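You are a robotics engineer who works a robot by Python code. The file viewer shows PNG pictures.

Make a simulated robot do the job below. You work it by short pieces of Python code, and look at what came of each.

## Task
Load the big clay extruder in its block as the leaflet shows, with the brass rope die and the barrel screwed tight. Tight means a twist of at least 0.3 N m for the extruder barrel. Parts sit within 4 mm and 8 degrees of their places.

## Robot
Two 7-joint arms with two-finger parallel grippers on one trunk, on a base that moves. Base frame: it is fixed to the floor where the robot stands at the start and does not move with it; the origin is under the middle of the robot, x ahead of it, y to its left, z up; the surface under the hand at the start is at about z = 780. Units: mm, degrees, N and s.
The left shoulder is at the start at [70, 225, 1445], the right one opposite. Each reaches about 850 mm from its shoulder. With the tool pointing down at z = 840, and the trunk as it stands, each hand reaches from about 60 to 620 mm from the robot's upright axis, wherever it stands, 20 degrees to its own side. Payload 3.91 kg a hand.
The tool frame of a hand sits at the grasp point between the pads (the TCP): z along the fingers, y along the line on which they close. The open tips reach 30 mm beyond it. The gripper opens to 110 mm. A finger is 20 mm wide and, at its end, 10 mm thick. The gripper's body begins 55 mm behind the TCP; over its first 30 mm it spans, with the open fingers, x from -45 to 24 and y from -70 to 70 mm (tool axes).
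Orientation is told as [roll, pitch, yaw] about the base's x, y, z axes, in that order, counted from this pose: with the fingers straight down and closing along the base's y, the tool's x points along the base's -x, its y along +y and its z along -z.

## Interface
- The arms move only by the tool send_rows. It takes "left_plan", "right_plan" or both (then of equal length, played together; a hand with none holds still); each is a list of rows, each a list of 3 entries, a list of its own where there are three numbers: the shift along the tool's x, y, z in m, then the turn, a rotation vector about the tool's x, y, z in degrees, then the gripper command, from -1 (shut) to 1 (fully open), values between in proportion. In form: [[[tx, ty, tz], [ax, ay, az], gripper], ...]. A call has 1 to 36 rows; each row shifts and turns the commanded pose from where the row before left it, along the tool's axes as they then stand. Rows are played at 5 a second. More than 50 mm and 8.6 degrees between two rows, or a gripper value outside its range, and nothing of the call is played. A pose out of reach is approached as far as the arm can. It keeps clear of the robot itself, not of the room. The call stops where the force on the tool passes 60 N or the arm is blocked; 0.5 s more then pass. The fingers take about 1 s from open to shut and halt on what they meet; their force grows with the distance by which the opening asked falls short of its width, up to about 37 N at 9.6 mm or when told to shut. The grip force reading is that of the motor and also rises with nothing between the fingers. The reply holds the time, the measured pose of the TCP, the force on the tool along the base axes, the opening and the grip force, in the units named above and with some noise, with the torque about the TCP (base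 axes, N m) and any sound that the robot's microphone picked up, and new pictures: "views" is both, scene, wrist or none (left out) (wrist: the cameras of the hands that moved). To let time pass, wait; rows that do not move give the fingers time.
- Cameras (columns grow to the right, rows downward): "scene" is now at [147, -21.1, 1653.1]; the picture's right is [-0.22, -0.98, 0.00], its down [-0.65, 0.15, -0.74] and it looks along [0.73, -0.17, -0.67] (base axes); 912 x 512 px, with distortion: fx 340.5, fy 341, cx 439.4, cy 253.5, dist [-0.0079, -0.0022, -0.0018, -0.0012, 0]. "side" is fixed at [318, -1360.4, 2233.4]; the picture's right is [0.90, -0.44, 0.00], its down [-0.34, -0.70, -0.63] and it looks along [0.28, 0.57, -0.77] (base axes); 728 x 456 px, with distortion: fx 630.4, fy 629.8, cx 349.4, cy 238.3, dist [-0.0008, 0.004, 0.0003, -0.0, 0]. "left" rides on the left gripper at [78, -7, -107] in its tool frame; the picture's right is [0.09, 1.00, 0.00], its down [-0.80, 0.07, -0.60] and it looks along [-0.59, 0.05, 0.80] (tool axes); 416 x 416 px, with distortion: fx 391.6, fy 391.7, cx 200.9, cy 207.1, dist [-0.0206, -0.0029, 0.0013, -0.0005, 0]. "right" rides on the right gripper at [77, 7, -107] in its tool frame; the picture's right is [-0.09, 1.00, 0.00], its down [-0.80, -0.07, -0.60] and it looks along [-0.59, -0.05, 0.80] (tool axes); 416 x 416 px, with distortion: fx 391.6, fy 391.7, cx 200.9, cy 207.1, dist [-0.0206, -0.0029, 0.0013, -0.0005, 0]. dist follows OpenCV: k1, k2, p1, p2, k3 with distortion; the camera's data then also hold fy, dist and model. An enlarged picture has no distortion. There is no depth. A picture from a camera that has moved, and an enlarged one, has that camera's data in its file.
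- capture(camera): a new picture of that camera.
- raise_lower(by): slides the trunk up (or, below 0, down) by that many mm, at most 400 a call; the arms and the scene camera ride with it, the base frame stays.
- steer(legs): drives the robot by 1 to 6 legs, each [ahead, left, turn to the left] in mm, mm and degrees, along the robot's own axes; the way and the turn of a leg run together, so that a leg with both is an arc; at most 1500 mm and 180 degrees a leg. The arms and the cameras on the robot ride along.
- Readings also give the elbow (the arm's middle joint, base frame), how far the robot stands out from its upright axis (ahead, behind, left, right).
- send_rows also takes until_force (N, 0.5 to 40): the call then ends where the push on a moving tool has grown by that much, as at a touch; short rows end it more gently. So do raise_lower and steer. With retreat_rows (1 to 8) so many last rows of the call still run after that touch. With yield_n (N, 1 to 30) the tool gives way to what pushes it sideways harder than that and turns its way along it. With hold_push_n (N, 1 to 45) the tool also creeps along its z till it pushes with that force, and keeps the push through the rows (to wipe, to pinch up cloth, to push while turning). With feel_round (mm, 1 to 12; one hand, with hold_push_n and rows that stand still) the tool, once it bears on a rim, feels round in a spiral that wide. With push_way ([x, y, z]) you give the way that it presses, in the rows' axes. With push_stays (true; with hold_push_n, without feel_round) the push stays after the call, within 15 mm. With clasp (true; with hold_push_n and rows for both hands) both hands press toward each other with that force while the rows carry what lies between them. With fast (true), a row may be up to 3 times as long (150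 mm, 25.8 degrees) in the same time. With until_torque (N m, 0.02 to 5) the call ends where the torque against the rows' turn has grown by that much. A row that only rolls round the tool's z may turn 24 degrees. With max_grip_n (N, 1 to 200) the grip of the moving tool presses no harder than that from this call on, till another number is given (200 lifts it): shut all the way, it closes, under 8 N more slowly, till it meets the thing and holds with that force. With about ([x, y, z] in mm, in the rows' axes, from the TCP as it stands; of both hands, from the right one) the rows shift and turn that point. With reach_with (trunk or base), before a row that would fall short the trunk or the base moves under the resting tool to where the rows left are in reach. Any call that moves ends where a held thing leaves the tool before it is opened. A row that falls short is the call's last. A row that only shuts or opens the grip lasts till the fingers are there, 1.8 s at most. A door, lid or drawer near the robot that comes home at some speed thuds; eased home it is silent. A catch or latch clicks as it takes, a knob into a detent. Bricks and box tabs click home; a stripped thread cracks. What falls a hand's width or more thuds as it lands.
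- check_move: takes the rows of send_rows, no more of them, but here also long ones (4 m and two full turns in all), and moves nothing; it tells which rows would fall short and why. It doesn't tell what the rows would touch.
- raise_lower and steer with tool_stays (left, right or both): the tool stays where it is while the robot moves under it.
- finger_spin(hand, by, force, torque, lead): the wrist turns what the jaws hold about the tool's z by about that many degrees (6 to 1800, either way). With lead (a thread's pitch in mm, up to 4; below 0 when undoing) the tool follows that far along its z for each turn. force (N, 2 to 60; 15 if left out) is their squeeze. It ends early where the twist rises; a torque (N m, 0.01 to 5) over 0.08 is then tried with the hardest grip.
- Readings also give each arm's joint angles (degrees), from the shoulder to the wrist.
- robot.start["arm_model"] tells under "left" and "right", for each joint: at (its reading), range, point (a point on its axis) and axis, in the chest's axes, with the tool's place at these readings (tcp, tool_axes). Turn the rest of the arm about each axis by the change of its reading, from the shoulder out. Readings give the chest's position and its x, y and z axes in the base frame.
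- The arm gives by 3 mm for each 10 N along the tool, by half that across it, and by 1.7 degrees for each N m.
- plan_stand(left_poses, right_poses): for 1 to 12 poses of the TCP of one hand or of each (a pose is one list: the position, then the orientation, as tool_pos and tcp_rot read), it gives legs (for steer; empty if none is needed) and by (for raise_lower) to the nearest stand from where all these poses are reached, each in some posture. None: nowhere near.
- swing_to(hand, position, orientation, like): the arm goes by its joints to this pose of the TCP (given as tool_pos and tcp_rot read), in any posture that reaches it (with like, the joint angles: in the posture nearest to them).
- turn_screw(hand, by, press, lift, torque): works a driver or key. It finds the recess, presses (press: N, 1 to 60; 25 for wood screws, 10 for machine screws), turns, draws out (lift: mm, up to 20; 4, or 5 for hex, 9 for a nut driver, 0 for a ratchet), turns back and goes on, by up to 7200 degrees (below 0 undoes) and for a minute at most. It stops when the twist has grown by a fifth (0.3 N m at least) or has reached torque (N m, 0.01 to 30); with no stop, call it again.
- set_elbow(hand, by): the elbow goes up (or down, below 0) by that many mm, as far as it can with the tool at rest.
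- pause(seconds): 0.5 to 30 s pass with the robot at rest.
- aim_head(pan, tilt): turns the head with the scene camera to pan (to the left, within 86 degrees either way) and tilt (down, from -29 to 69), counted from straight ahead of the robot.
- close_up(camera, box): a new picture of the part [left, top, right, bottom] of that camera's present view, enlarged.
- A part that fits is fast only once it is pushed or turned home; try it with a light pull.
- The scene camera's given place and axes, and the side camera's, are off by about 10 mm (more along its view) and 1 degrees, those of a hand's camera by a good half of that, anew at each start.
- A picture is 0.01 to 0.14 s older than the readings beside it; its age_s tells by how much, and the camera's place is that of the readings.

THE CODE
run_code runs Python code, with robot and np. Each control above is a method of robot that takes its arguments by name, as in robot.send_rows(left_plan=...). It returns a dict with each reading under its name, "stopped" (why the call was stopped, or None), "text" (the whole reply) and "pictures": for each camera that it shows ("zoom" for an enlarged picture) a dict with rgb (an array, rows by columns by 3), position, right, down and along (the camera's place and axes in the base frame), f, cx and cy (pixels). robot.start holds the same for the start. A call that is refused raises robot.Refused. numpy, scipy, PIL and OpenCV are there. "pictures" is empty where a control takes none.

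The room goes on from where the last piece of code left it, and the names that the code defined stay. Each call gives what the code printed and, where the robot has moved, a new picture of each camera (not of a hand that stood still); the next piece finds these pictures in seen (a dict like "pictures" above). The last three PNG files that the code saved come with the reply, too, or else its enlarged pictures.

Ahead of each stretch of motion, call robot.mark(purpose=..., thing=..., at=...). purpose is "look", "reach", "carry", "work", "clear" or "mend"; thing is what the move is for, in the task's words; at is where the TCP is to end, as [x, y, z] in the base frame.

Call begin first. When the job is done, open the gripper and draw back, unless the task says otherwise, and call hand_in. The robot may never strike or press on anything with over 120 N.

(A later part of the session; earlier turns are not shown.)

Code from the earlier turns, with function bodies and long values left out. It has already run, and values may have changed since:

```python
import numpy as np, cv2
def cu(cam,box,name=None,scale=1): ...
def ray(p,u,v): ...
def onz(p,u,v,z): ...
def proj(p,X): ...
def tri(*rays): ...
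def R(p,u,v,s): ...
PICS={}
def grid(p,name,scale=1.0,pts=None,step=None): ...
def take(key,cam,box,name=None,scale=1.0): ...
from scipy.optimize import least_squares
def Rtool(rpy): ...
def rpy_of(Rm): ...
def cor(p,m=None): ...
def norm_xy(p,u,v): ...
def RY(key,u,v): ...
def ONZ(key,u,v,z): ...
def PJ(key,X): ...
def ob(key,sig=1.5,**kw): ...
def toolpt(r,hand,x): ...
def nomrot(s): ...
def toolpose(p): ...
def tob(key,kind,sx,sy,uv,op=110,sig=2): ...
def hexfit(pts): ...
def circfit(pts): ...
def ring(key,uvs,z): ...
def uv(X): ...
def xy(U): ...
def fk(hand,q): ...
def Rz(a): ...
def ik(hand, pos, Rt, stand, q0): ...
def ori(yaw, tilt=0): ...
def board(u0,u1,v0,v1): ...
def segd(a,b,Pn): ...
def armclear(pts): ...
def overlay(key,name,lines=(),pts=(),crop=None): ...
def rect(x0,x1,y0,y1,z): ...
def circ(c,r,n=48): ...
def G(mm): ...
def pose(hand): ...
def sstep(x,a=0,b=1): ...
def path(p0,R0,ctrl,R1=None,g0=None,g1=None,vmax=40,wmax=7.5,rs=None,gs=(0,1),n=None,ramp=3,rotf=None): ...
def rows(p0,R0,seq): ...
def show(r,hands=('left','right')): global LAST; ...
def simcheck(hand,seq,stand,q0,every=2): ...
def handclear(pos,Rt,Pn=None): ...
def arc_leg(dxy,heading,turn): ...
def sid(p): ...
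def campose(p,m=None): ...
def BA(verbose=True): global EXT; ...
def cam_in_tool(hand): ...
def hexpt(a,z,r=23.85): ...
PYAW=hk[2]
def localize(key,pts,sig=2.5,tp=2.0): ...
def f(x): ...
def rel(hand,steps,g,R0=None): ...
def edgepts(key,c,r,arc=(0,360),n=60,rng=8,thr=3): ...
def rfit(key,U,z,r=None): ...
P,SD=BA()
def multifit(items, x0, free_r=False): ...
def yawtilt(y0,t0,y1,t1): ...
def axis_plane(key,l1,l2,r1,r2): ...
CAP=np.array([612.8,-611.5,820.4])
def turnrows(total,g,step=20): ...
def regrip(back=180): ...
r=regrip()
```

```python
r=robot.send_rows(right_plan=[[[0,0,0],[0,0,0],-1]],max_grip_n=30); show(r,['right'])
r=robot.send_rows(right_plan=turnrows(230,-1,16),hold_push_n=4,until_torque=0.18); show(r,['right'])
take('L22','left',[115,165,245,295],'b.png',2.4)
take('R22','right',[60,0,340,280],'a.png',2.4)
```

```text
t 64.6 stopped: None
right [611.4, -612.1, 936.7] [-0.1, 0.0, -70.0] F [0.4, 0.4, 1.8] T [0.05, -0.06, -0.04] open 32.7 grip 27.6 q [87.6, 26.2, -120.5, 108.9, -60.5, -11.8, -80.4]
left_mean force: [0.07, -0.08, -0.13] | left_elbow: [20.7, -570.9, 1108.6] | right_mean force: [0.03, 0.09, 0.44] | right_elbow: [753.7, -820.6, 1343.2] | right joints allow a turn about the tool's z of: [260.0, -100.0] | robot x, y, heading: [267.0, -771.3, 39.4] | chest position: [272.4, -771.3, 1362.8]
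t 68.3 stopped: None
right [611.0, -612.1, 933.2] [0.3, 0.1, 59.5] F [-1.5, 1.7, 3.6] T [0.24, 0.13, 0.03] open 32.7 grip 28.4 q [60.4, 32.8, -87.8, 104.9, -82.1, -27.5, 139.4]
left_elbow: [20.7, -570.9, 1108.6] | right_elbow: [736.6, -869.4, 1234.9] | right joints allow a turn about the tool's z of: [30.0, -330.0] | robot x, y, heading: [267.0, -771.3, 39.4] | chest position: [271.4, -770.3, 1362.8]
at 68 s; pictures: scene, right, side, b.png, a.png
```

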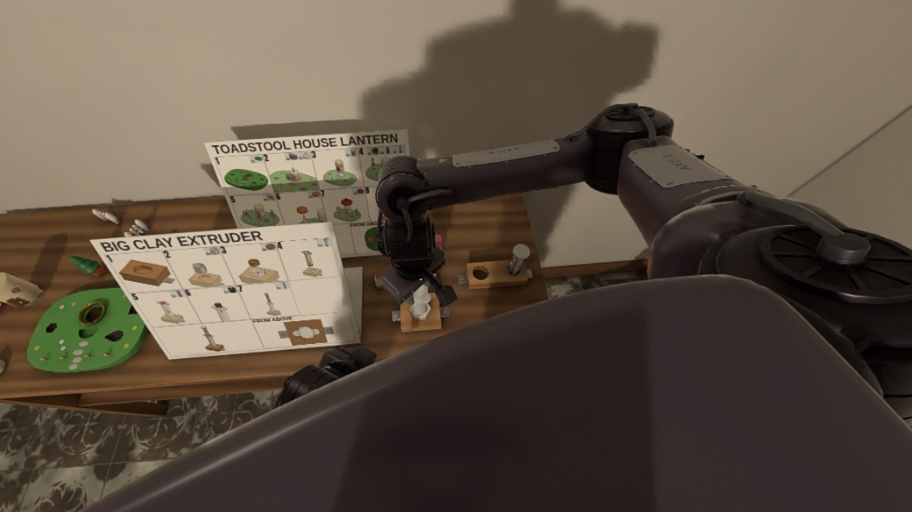

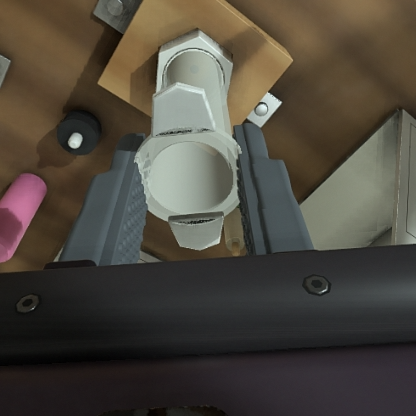

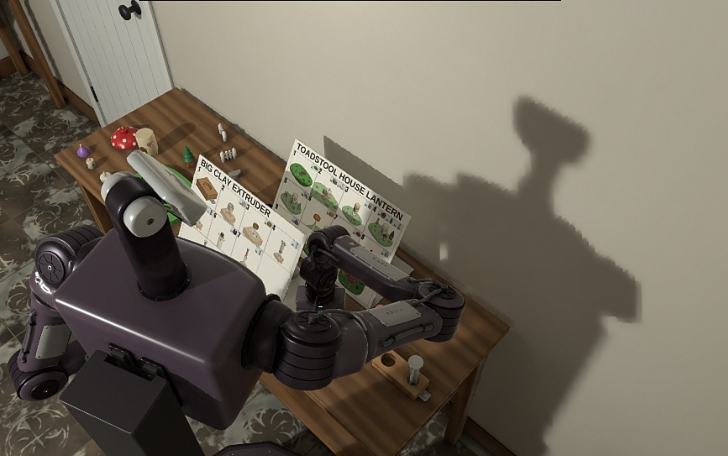

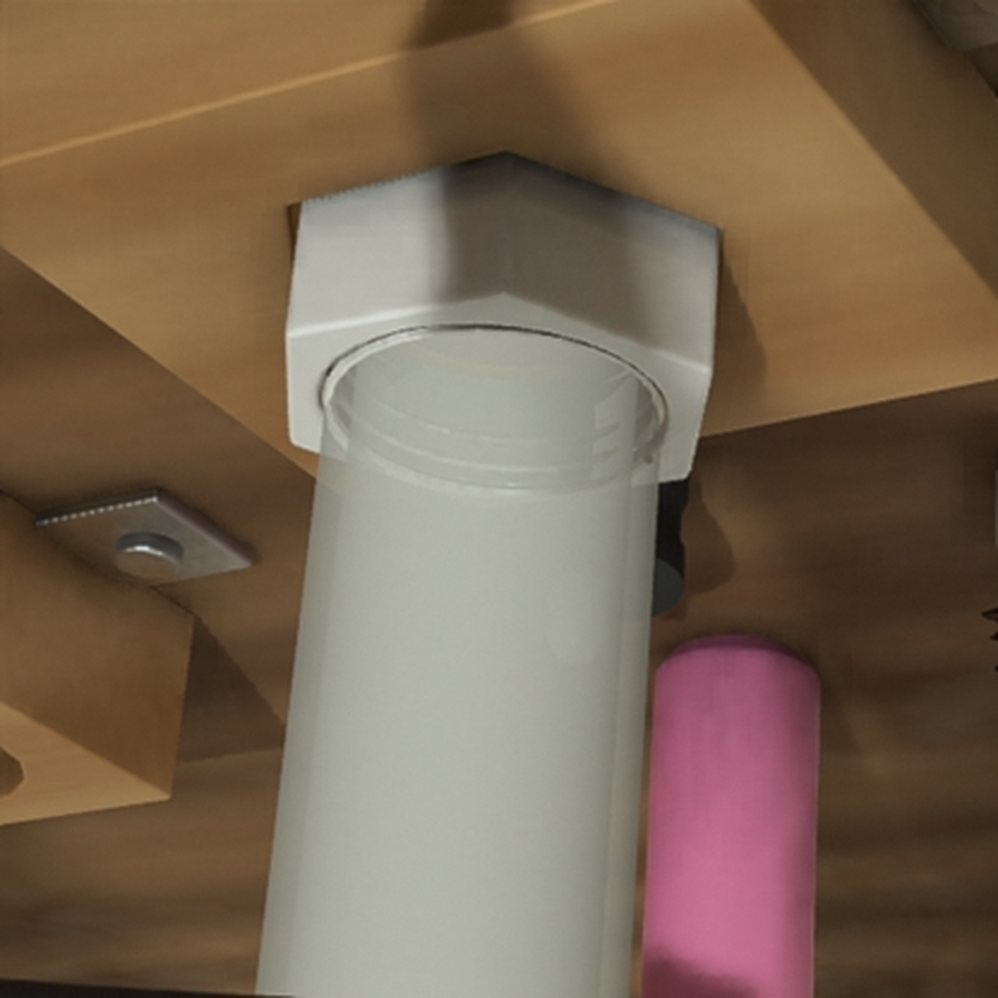

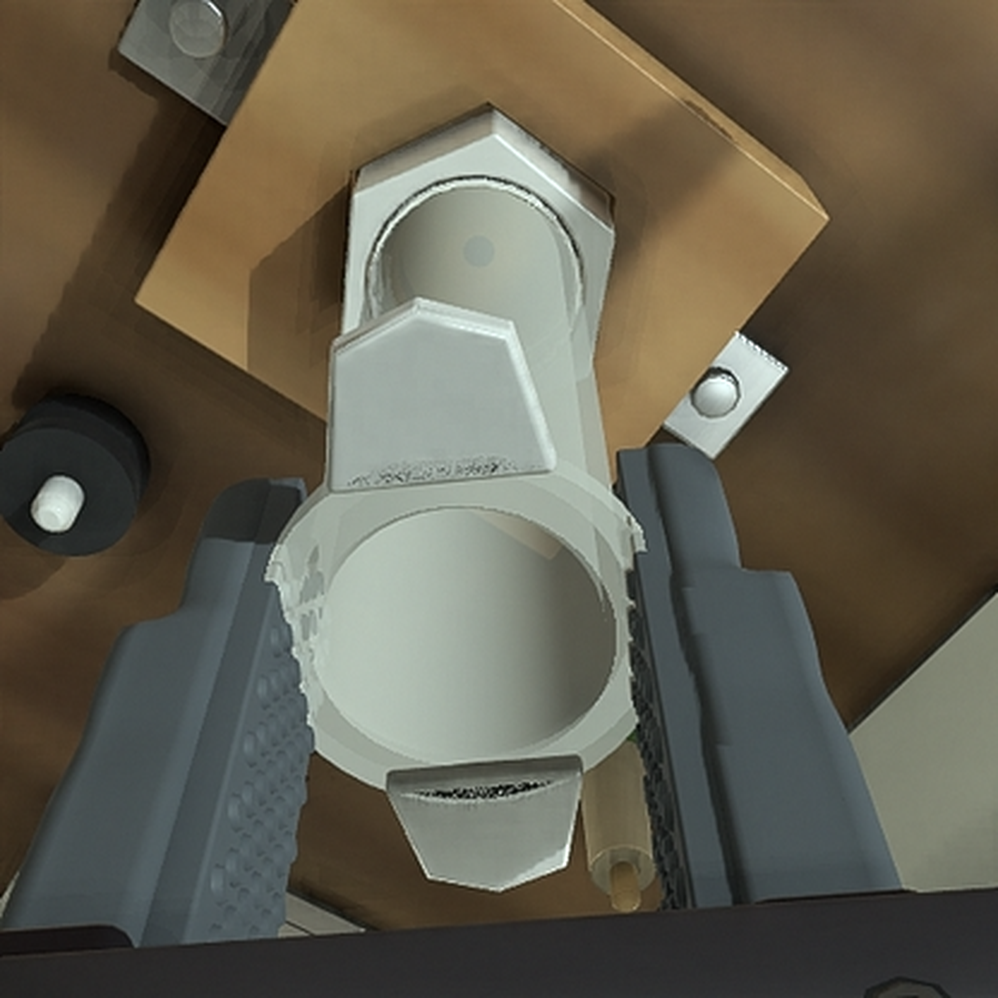

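```python
r=regrip()
take('R23','right',[60,0,340,280],'c.png',2.0)
if r['stopped'] is None:
    r=robot.send_rows(right_plan=[[[0,0,0],[0,0,0],-1]],max_grip_n=30); show(r,['right'])
    rw=[[[0,0,0],[0,0,a],-1] for a in [7,13,14,14,14,12,12,10,10]+[8]*11]
    r=robot.send_rows(right_plan=rw,hold_push_n=4,until_torque=0.18); show(r,['right'])
take('L24','left',[115,165,245,295],'b.png',2.4)
take('R24','right',[60,0,340,280],'a.png',2.4)
```

```text
t 72.0 stopped: None
right [611.9, -613.9, 932.9] [0.2, -0.2, -120.2] F [-0.1, -0.2, -0.2] T [-0.03, -0.02, 0.03] open 84.5 grip 0.0 q [86.9, 26.1, -120.2, 108.5, -60.8, -12.3, -30.6]
left_elbow: [20.7, -570.9, 1108.6] | right_elbow: [753.7, -818.5, 1340.5] | right joints allow a turn about the tool's z of: [210.0, -150.0] | robot x, y, heading: [267.0, -771.3, 39.4] | chest position: [271.7, -770.9, 1362.8]
t 74.1 stopped: None
right [611.0, -612.6, 933.0] [0.2, -0.2, -120.2] F [0.6, 0.8, 2.6] T [0.05, -0.06, 0.01] open 33.0 grip 28.1 q [86.9, 26.1, -120.1, 108.5, -60.9, -12.3, -30.5]
left_mean force: [-0.01, 0.07, 0.17] | left_elbow: [20.7, -570.9, 1108.6] | right_mean force: [0.07, 0.12, 0.33] | right_elbow: [753.7, -818.5, 1340.5] | right joints allow a turn about the tool's z of: [210.0, -150.0] | robot x, y, heading: [267.0, -771.3, 39.4] | chest position: [271.3, -770.6, 1362.8]
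t 78.7 stopped: None
right [612.2, -613.3, 931.8] [0.4, 0.1, 45.5] F [-2.4, 1.6, 2.5] T [0.13, 0.25, 0.05] open 32.7 grip 28.4 q [62.5, 33.1, -90.8, 105.3, -79.7, -26.1, 153.6]
left_elbow: [21.2, -572.1, 1105.5] | right_elbow: [738.3, -866.1, 1242.6] | right joints allow a turn about the tool's z of: [20.0, -350.0] | robot x, y, heading: [267.0, -771.3, 39.4] | chest position: [271.7, -770.3, 1363.7]
at 79 s; pictures: scene, right, side, c.png, b.png, a.png
```

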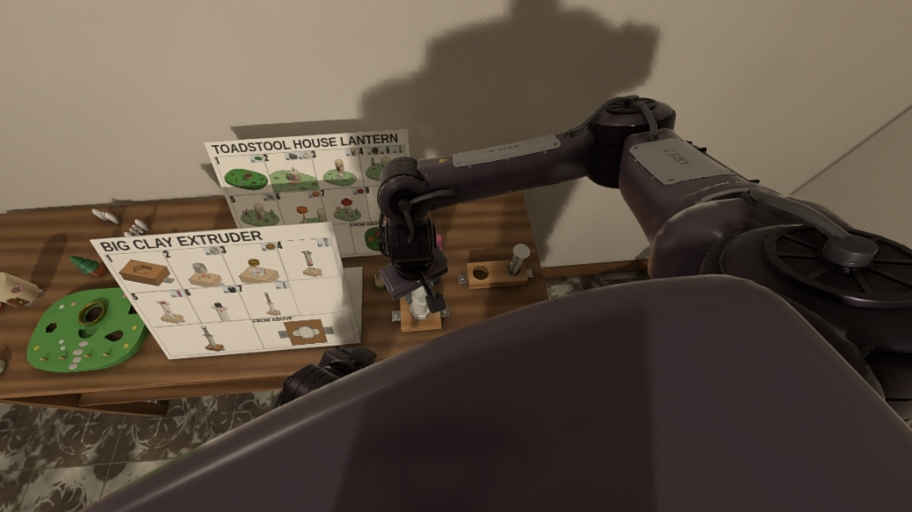

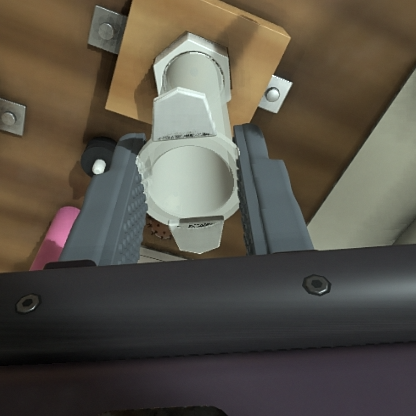

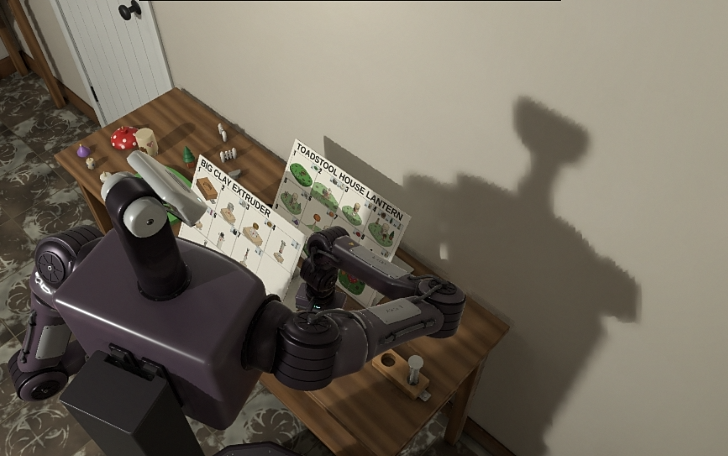

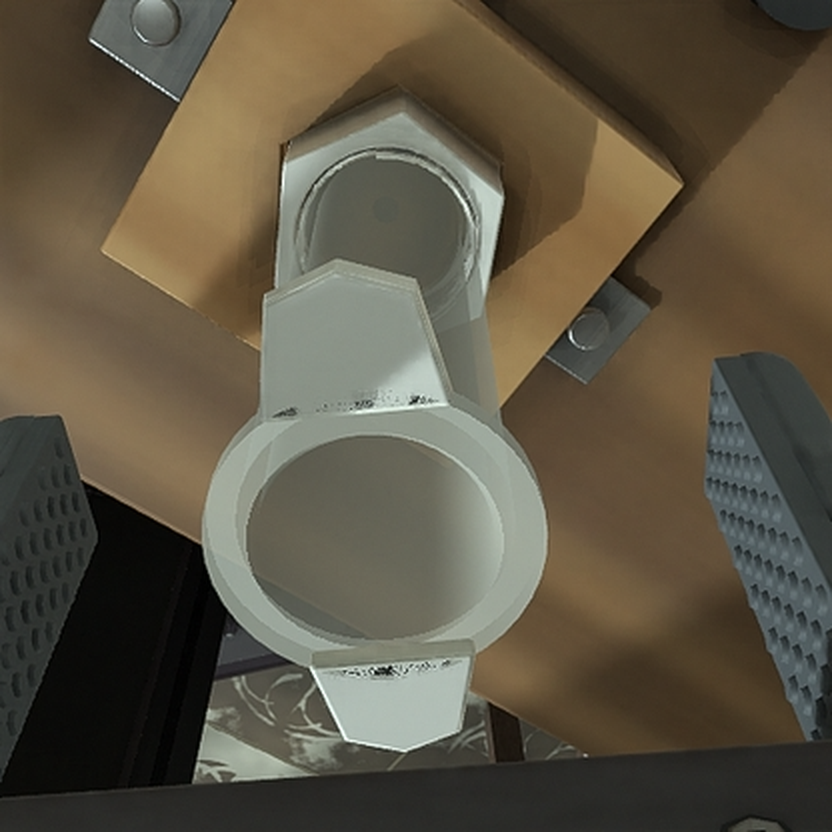

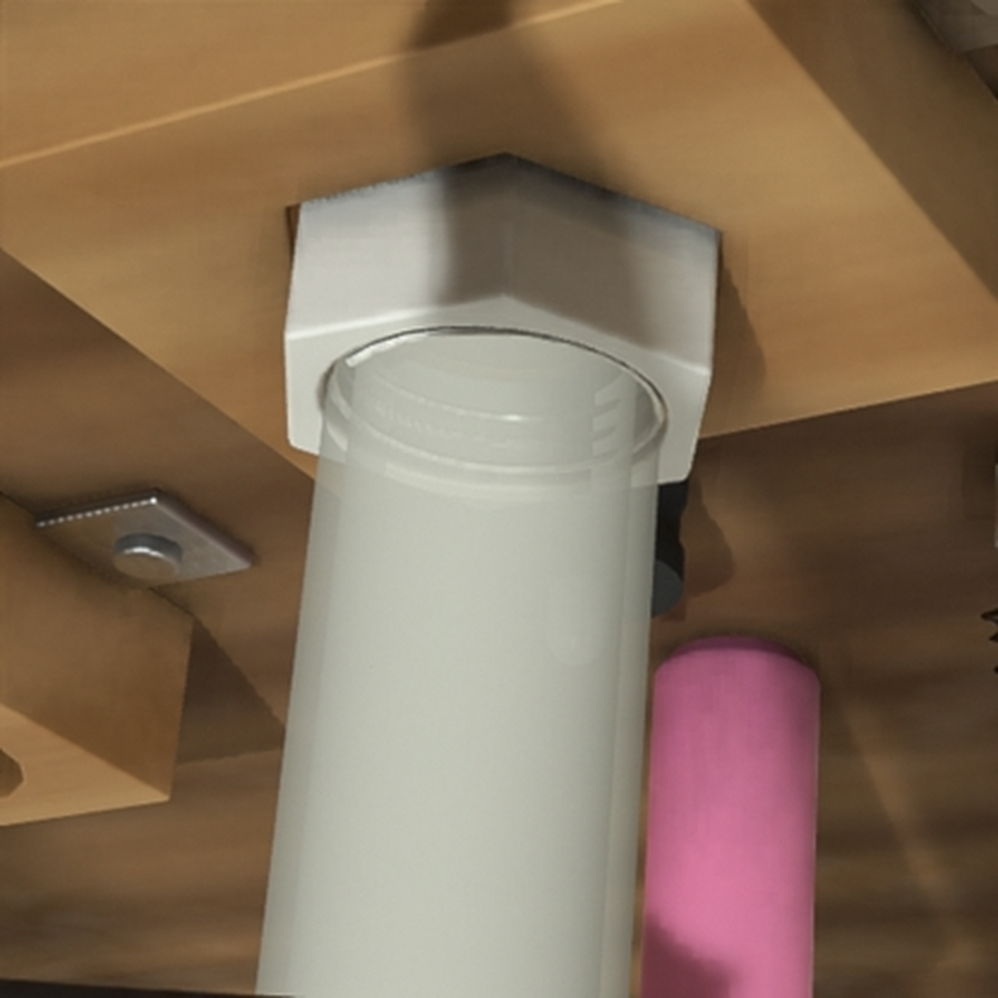

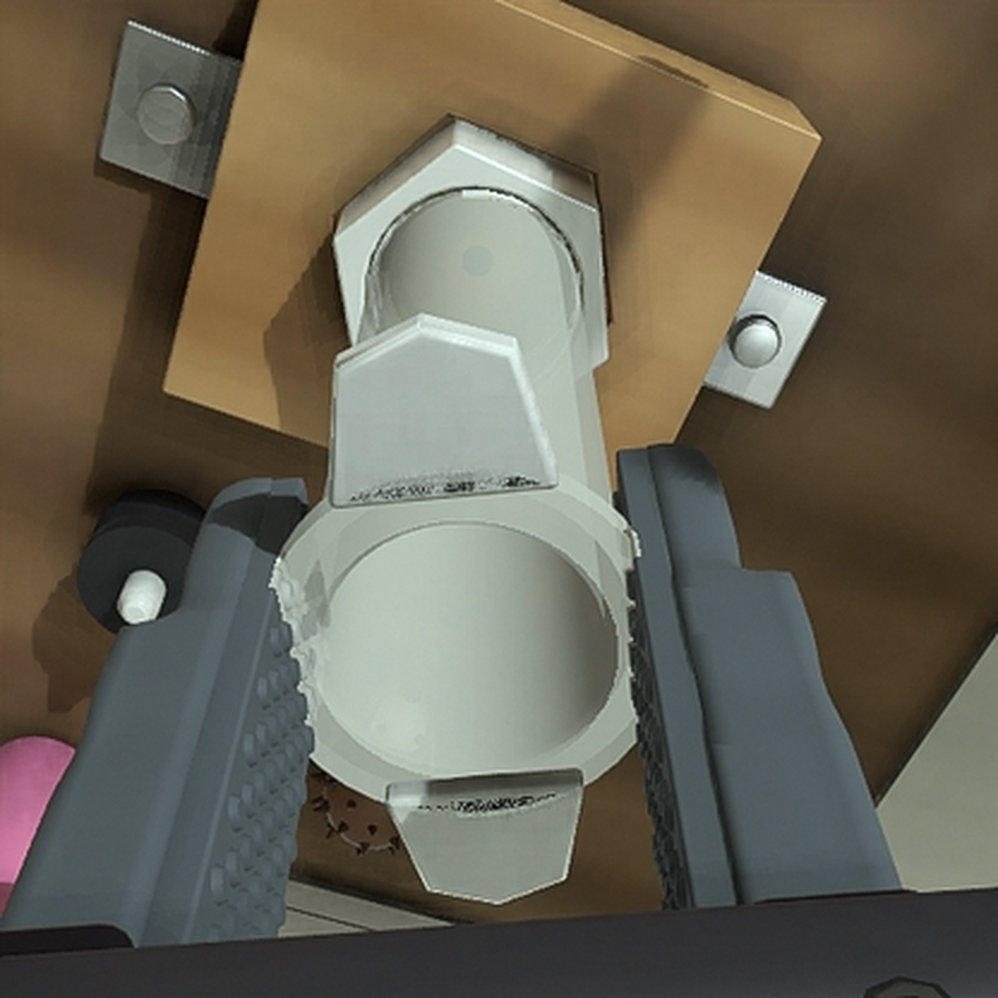

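```python
r=regrip()
if r['stopped'] is None:
    r=robot.send_rows(right_plan=[[[0,0,0],[0,0,0],-1]],max_grip_n=30); show(r,['right'])
    rw=[[[0,0,0],[0,0,a],-1] for a in [6,10,10,10,10,10,10,10,10]+[8]*12]
    r=robot.send_rows(right_plan=rw,hold_push_n=4,until_torque=0.18); show(r,['right'])
take('L25','left',[115,165,245,295],'b.png',2.4)
take('R25','right',[60,0,340,280],'a.png',2.4)
```

```text
t 82.0 stopped: None
right [611.0, -613.2, 931.9] [0.3, 0.1, -133.9] F [-0.2, -0.7, -0.1] T [0.02, -0.01, 0.03] open 84.2 grip 0.1 q [86.1, 26.0, -120.2, 108.0, -60.6, -13.0, -17.1]
left_elbow: [19.9, -571.7, 1112.7] | right_elbow: [748.9, -817.6, 1337.8] | right joints allow a turn about the tool's z of: [200.0, -170.0] | robot x, y, heading: [267.0, -771.3, 39.4] | chest position: [272.2, -771.5, 1365.4]
t 84.7 stopped: None
right [611.0, -612.9, 931.6] [0.2, -0.3, -134.3] F [-1.2, 0.9, -0.6] T [0.03, 0.14, 0.08] open 33.5 grip 28.9 q [86.0, 26.1, -120.1, 107.8, -60.6, -12.8, -17.0]
left_mean force: [0.01, 0.09, 0.18] | left_elbow: [19.9, -571.7, 1112.7] | right_mean force: [-0.41, 0.02, 0.03] | right_elbow: [753.5, -817.8, 1333.8] | right joints allow a turn about the tool's z of: [200.0, -170.0] | robot x, y, heading: [267.0, -771.3, 39.4] | chest position: [272.1, -771.5, 1365.4]
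t 88.3 stopped: stopped in row 16 (right hand): the torque grew by the amount asked; the commanded pose is now the measured one
right [611.6, -613.8, 929.5] [0.4, 0.0, 99.2] F [0.6, 0.1, 1.3] T [-0.03, -0.02, 0.0] open 33.5 grip 28.5 q [68.8, 32.2, -99.2, 105.4, -74.5, -22.5, 101.6]
left_elbow: [19.9, -571.7, 1112.7] | right_elbow: [746.8, -859.3, 1268.4] | right joints allow a turn about the tool's z of: [70.0, -290.0] | robot x, y, heading: [267.0, -771.4, 39.4] | chest position: [272.5, -771.9, 1365.3] | stopped in row 16 (right hand): the torque grew by the amount asked; the commanded pose is now the measured one
at 88 s; pictures: scene, right, side, b.png, a.png
```

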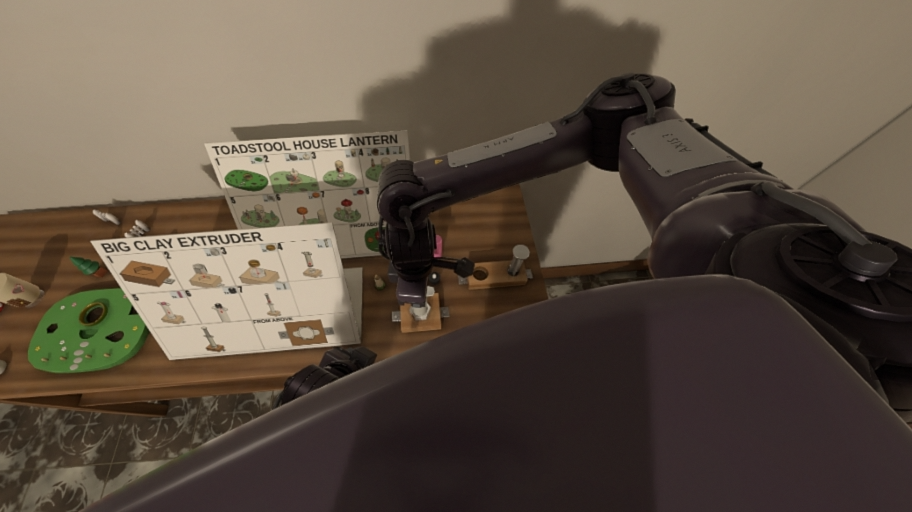

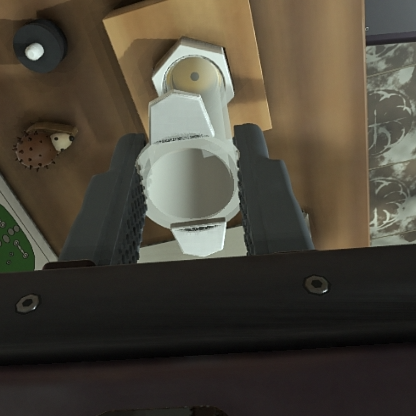

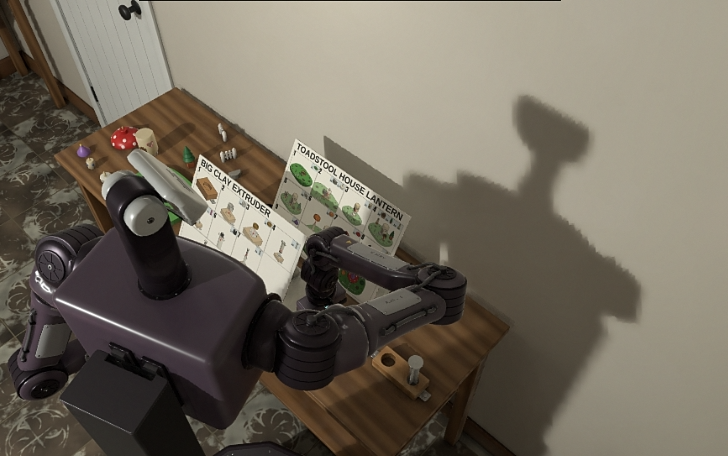

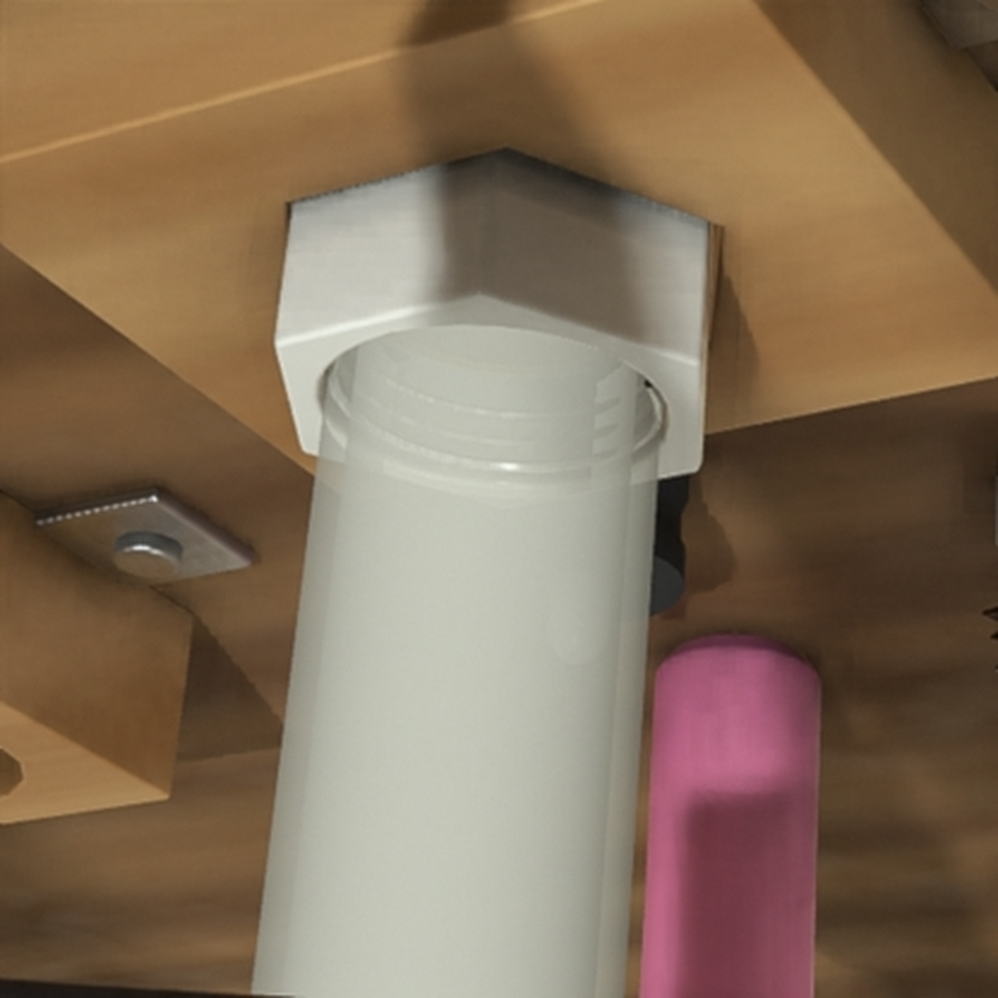

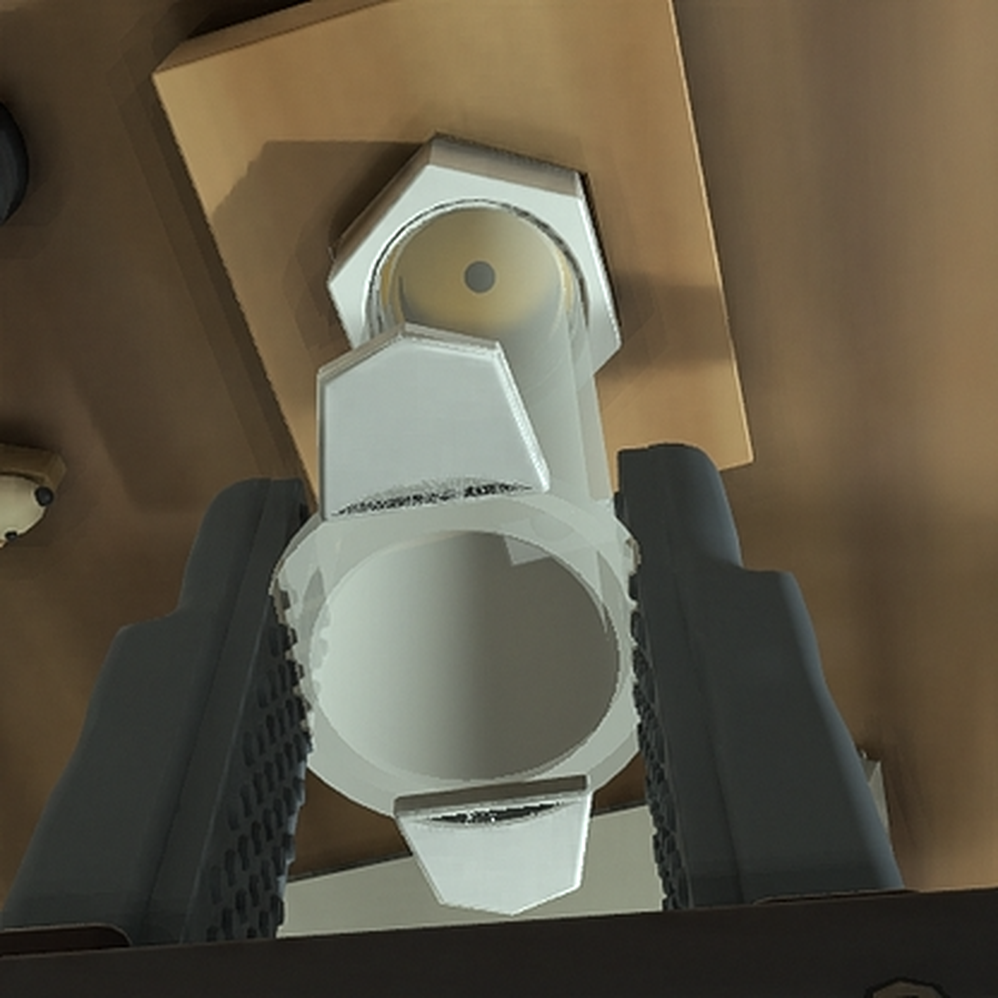

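```python
print([l for l in LAST['text'].split('\n') if 'sound' in l.lower() or 'hear' in l.lower() or 'crack' in l.lower()])
tot=0
for i in range(22):
    tz=0 if i==0 else r['right_torque'][2]
    if tz>=0.42: break
    a=4.0 if i==0 else (1.3 if tz<0.12 else (0.9 if tz<0.3 else 0.6))
    r=robot.send_rows(right_plan=[[[0,0,0],[0,0,a],-1]]); tot+=a
    print(round(tot,1),r['right_tcp_rot'],r['right_force'],r['right_torque'],r['stopped'],[k for k in r if 'sound' in k or 'hear' in k])
show(r,['right'])
take('L26','left',[115,165,245,295],'b.png',2.4)
take('R26','right',[60,0,340,280],'a.png',2.4)
```

```text
[]
4.0 [0.2, 0.0, 95.4] [0.3, -0.4, 2.4] [-0.07, 0.01, 0.03] None []
5.3 [0.1, 0.1, 94.0] [0.5, -1.1, 2.6] [-0.13, -0.07, 0.01] None []
6.6 [0.2, 0.2, 93.5] [1.3, 0.7, 1.3] [-0.09, -0.08, 0.19] None []
7.5 [0.2, -0.1, 92.6] [0.1, 0.3, 2.1] [-0.09, -0.1, 0.43] None []
t 90.4 stopped: None
right [612.1, -612.5, 929.2] [0.2, -0.1, 92.6] F [0.1, 0.3, 2.1] T [-0.09, -0.1, 0.43] open 33.0 grip 28.3 q [70.8, 31.7, -102.1, 105.8, -72.5, -21.6, 109.0]
left_elbow: [21.8, -570.6, 1114.4] | right_elbow: [745.5, -851.0, 1278.4] | right joints allow a turn about the tool's z of: [60.0, -300.0] | robot x, y, heading: [267.0, -771.3, 39.4] | chest position: [271.6, -770.8, 1367.0]
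at 90 s; pictures: scene, right, side, b.png, a.png
```

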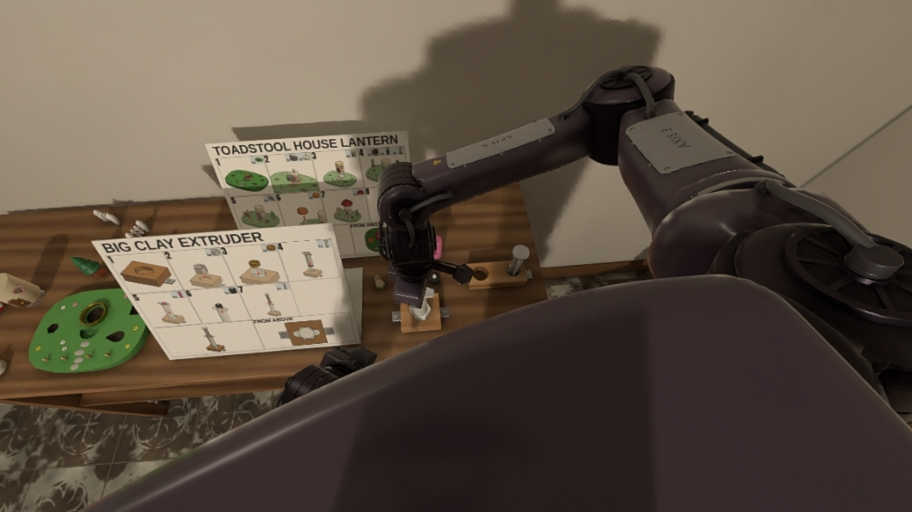

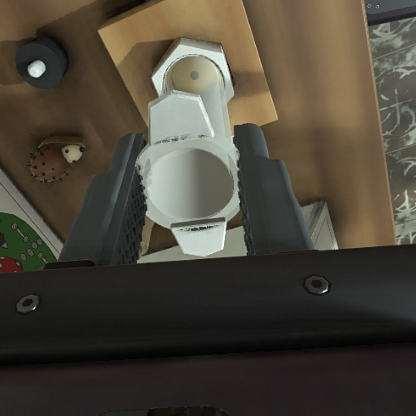

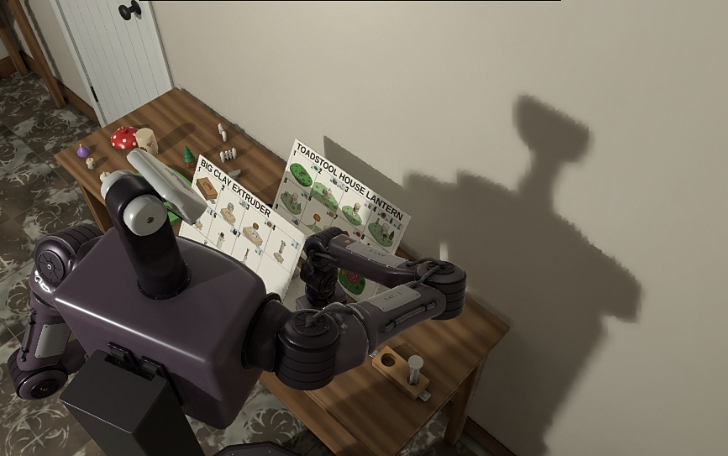

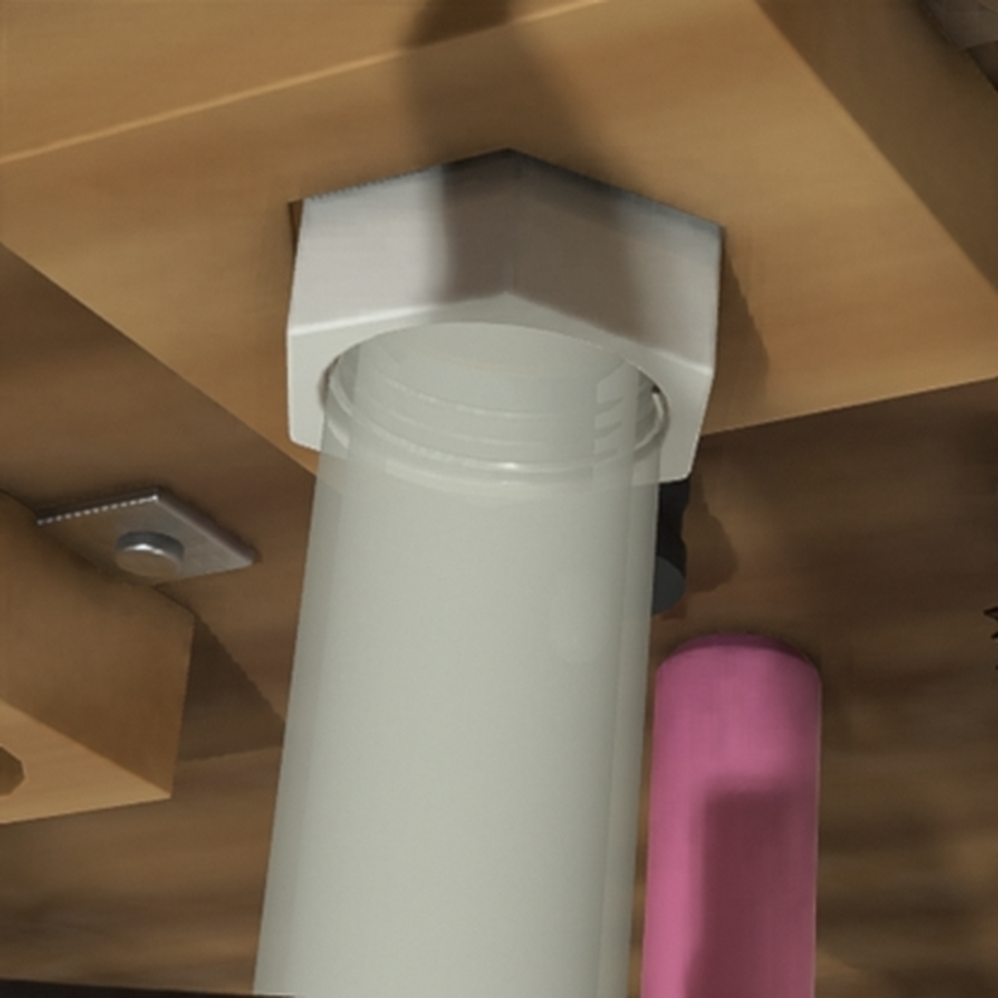

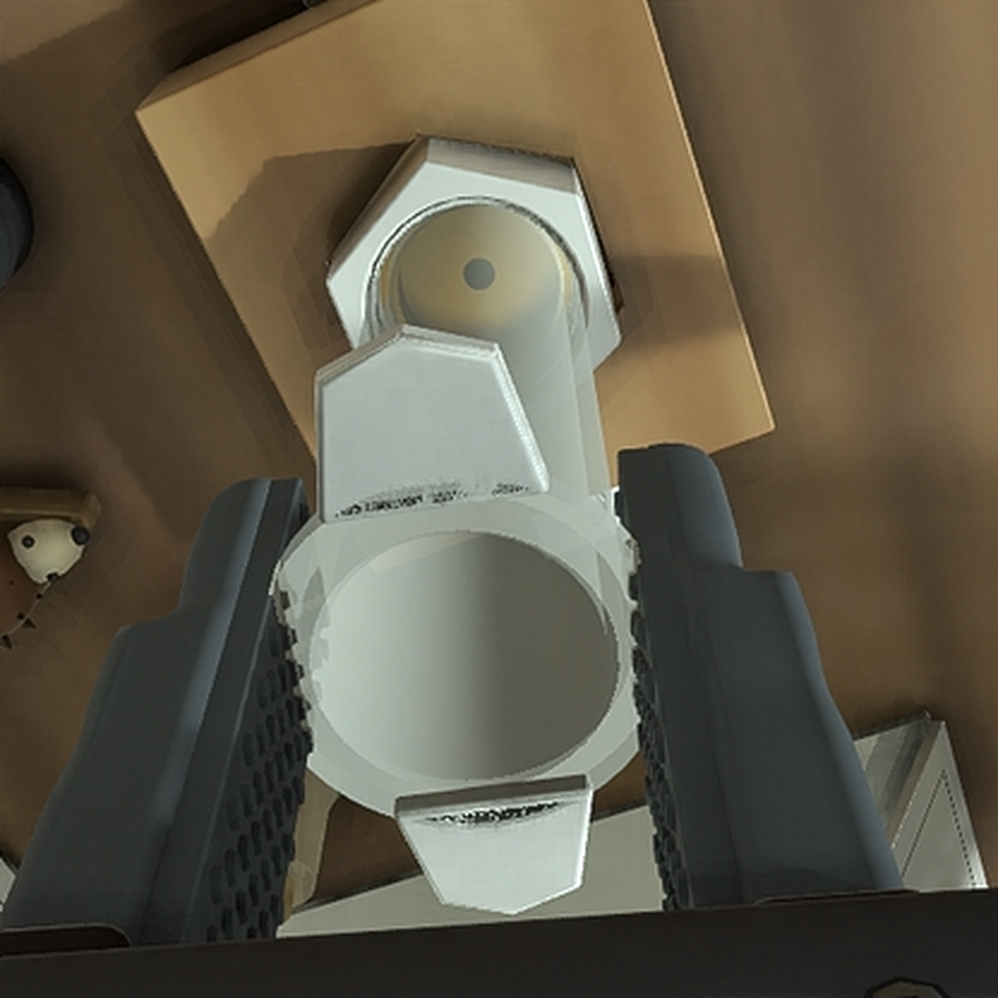

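```python
r=robot.pause(seconds=1.0); show(r,['right'])
for k,pp,kk in(('L26',[(510,148),(724,227),(289,202)],[(170,(507,292)),(110,(717,367)),(230,(287,334)),(50,(690,479)),(290,(290,440))]),
               ('L25',[(507,148),(724,227),(287,203)],[(170,(479,294)),(110,(701,361)),(230,(275,341)),(50,(700,472)),(290,(302,451))])):
    localize(k,list(zip(('p170','p110','p230'),pp)),sig=2)
    f=lambda x: np.concatenate([PJ(k,np.r_[x[:2],x[4]]+hexpt(a+x[2],0,x[3]))[0]-q for a,q in kk]+[[(x[4]-820.4)*3]])
    s=least_squares(f,np.r_[CAP[:2],0,24,820.4]); print(k,s.x,'cap yaw vs pocket',s.x[2]-10-PYAW,s.fun)
w=[ONZ('R26',*q,922) for q in[(403,330),(513,915)]]; d=w[0]-w[1]; print(np.degrees(np.arctan2(d[1],d[0]))%180,np.linalg.norm(d),rpy_of(toolpose(PICS['R26'])[1]))
print(ONZ('R26',136,113,805.8),ONZ('R26',774,428,805.8),P['b1'],P['b3'])
```

```text
t 91.4 stopped: None
right [612.1, -612.5, 929.1] [0.3, -0.1, 92.4] F [0.3, 0.1, 1.3] T [-0.12, -0.06, 0.32] open 33.0 grip 28.4 q [70.8, 31.7, -102.0, 105.8, -72.5, -21.6, 109.3]
left_mean force: [0.17, 0.02, 0.16] | left_elbow: [21.8, -570.6, 1114.4] | right_mean force: [0.32, 0.08, 2.08] | right_elbow: [747.8, -853.9, 1277.7] | robot x, y, heading: [267.0, -771.3, 39.4] | chest position: [271.6, -770.7, 1367.0]
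L26 shot [-0.01  0.01 -0.03  0.12  0.73 -0.72] res [-1.05 -0.24  1.07 -0.66  0.03  0.98]
L26 [ 613.14 -612.21   -4.04   24.2   820.4 ] cap yaw vs pocket -3.434870662505782 [ 1.55 -1.42 -1.19  2.08 -0.33 -1.1   0.12 -2.82 -0.22  3.35 -0.  ]
L25 shot [-0.01  0.   -0.01  0.16  0.59 -0.18] res [ 0.19 -0.07  0.06 -0.33 -0.24  0.45]
L25 [ 613.24 -612.33    1.45   23.97  820.4 ] cap yaw vs pocket 2.061172381903157 [ 2.16 -2.57  0.07 -0.59  0.    3.07 -1.46 -2.61 -1.01  2.83  0.  ]
95.6377718329155 69.21682609285203 [ 0.16 -0.22 92.8 ]
[ 662.64 -639.72  805.8 ] [ 559.25 -582.65  805.8 ] [ 664.11 -640.71  805.8 ] [ 560.37 -582.63  805.62]
at 91 s; pictures: scene, side
```

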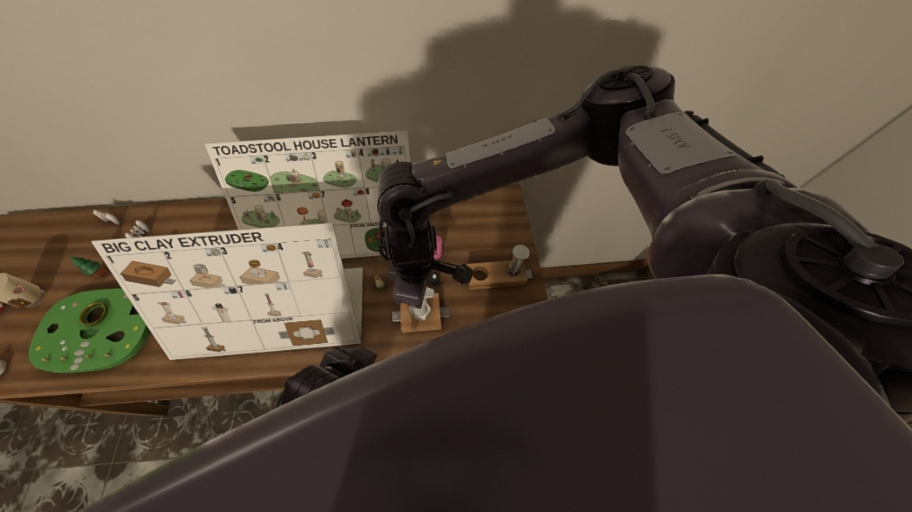

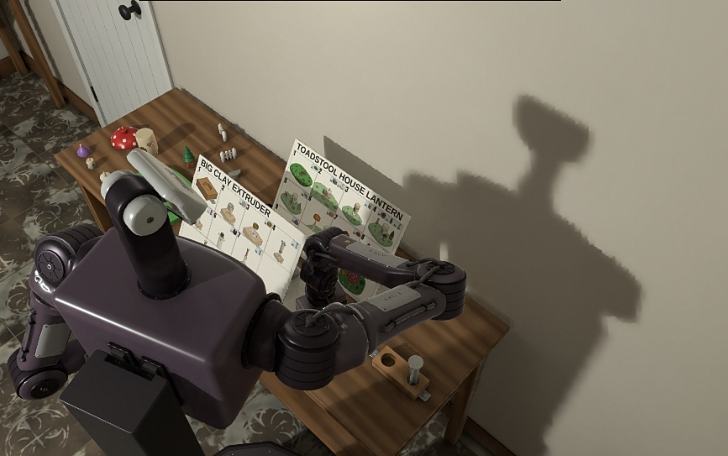

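```python
tot=0
for i in range(6):
    r=robot.send_rows(right_plan=[[[0,0,0],[0,0,.8],-1]]*3+[[[0,0,0],[0,0,0],-1]]*2); tot+=2.4
    print(round(tot,1),r['right_tcp_rot'],r['right_force'],r['right_torque'],r['stopped'],[k for k in r if 'sound' in k or 'hear' in k])
    if r['right_torque'][2]>=0.47: break
show(r,['right'])
take('L27','left',[115,165,245,295],'b.png',2.4)
take('R27','right',[60,0,340,280],'a.png',2.4)
```

```text
2.4 [0.1, 0.0, 90.3] [0.1, 1.1, -0.6] [0.06, -0.03, 0.52] None []
t 92.4 stopped: None
right [611.9, -612.2, 929.2] [0.1, 0.0, 90.3] F [0.1, 1.1, -0.6] T [0.06, -0.03, 0.52] open 33.2 grip 28.3 q [70.5, 31.7, -101.7, 105.8, -72.8, -21.8, 111.5]
left_mean force: [0.24, 0.02, -0.25] | left_elbow: [21.8, -570.6, 1114.4] | right_mean force: [-0.27, 1.01, -0.07] | right_elbow: [749.5, -855.3, 1274.9] | right joints allow a turn about the tool's z of: [60.0, -300.0] | robot x, y, heading: [267.0, -771.3, 39.4] | chest position: [271.8, -770.3, 1367.0]
at 92 s; pictures: scene, side, b.png, a.png
```

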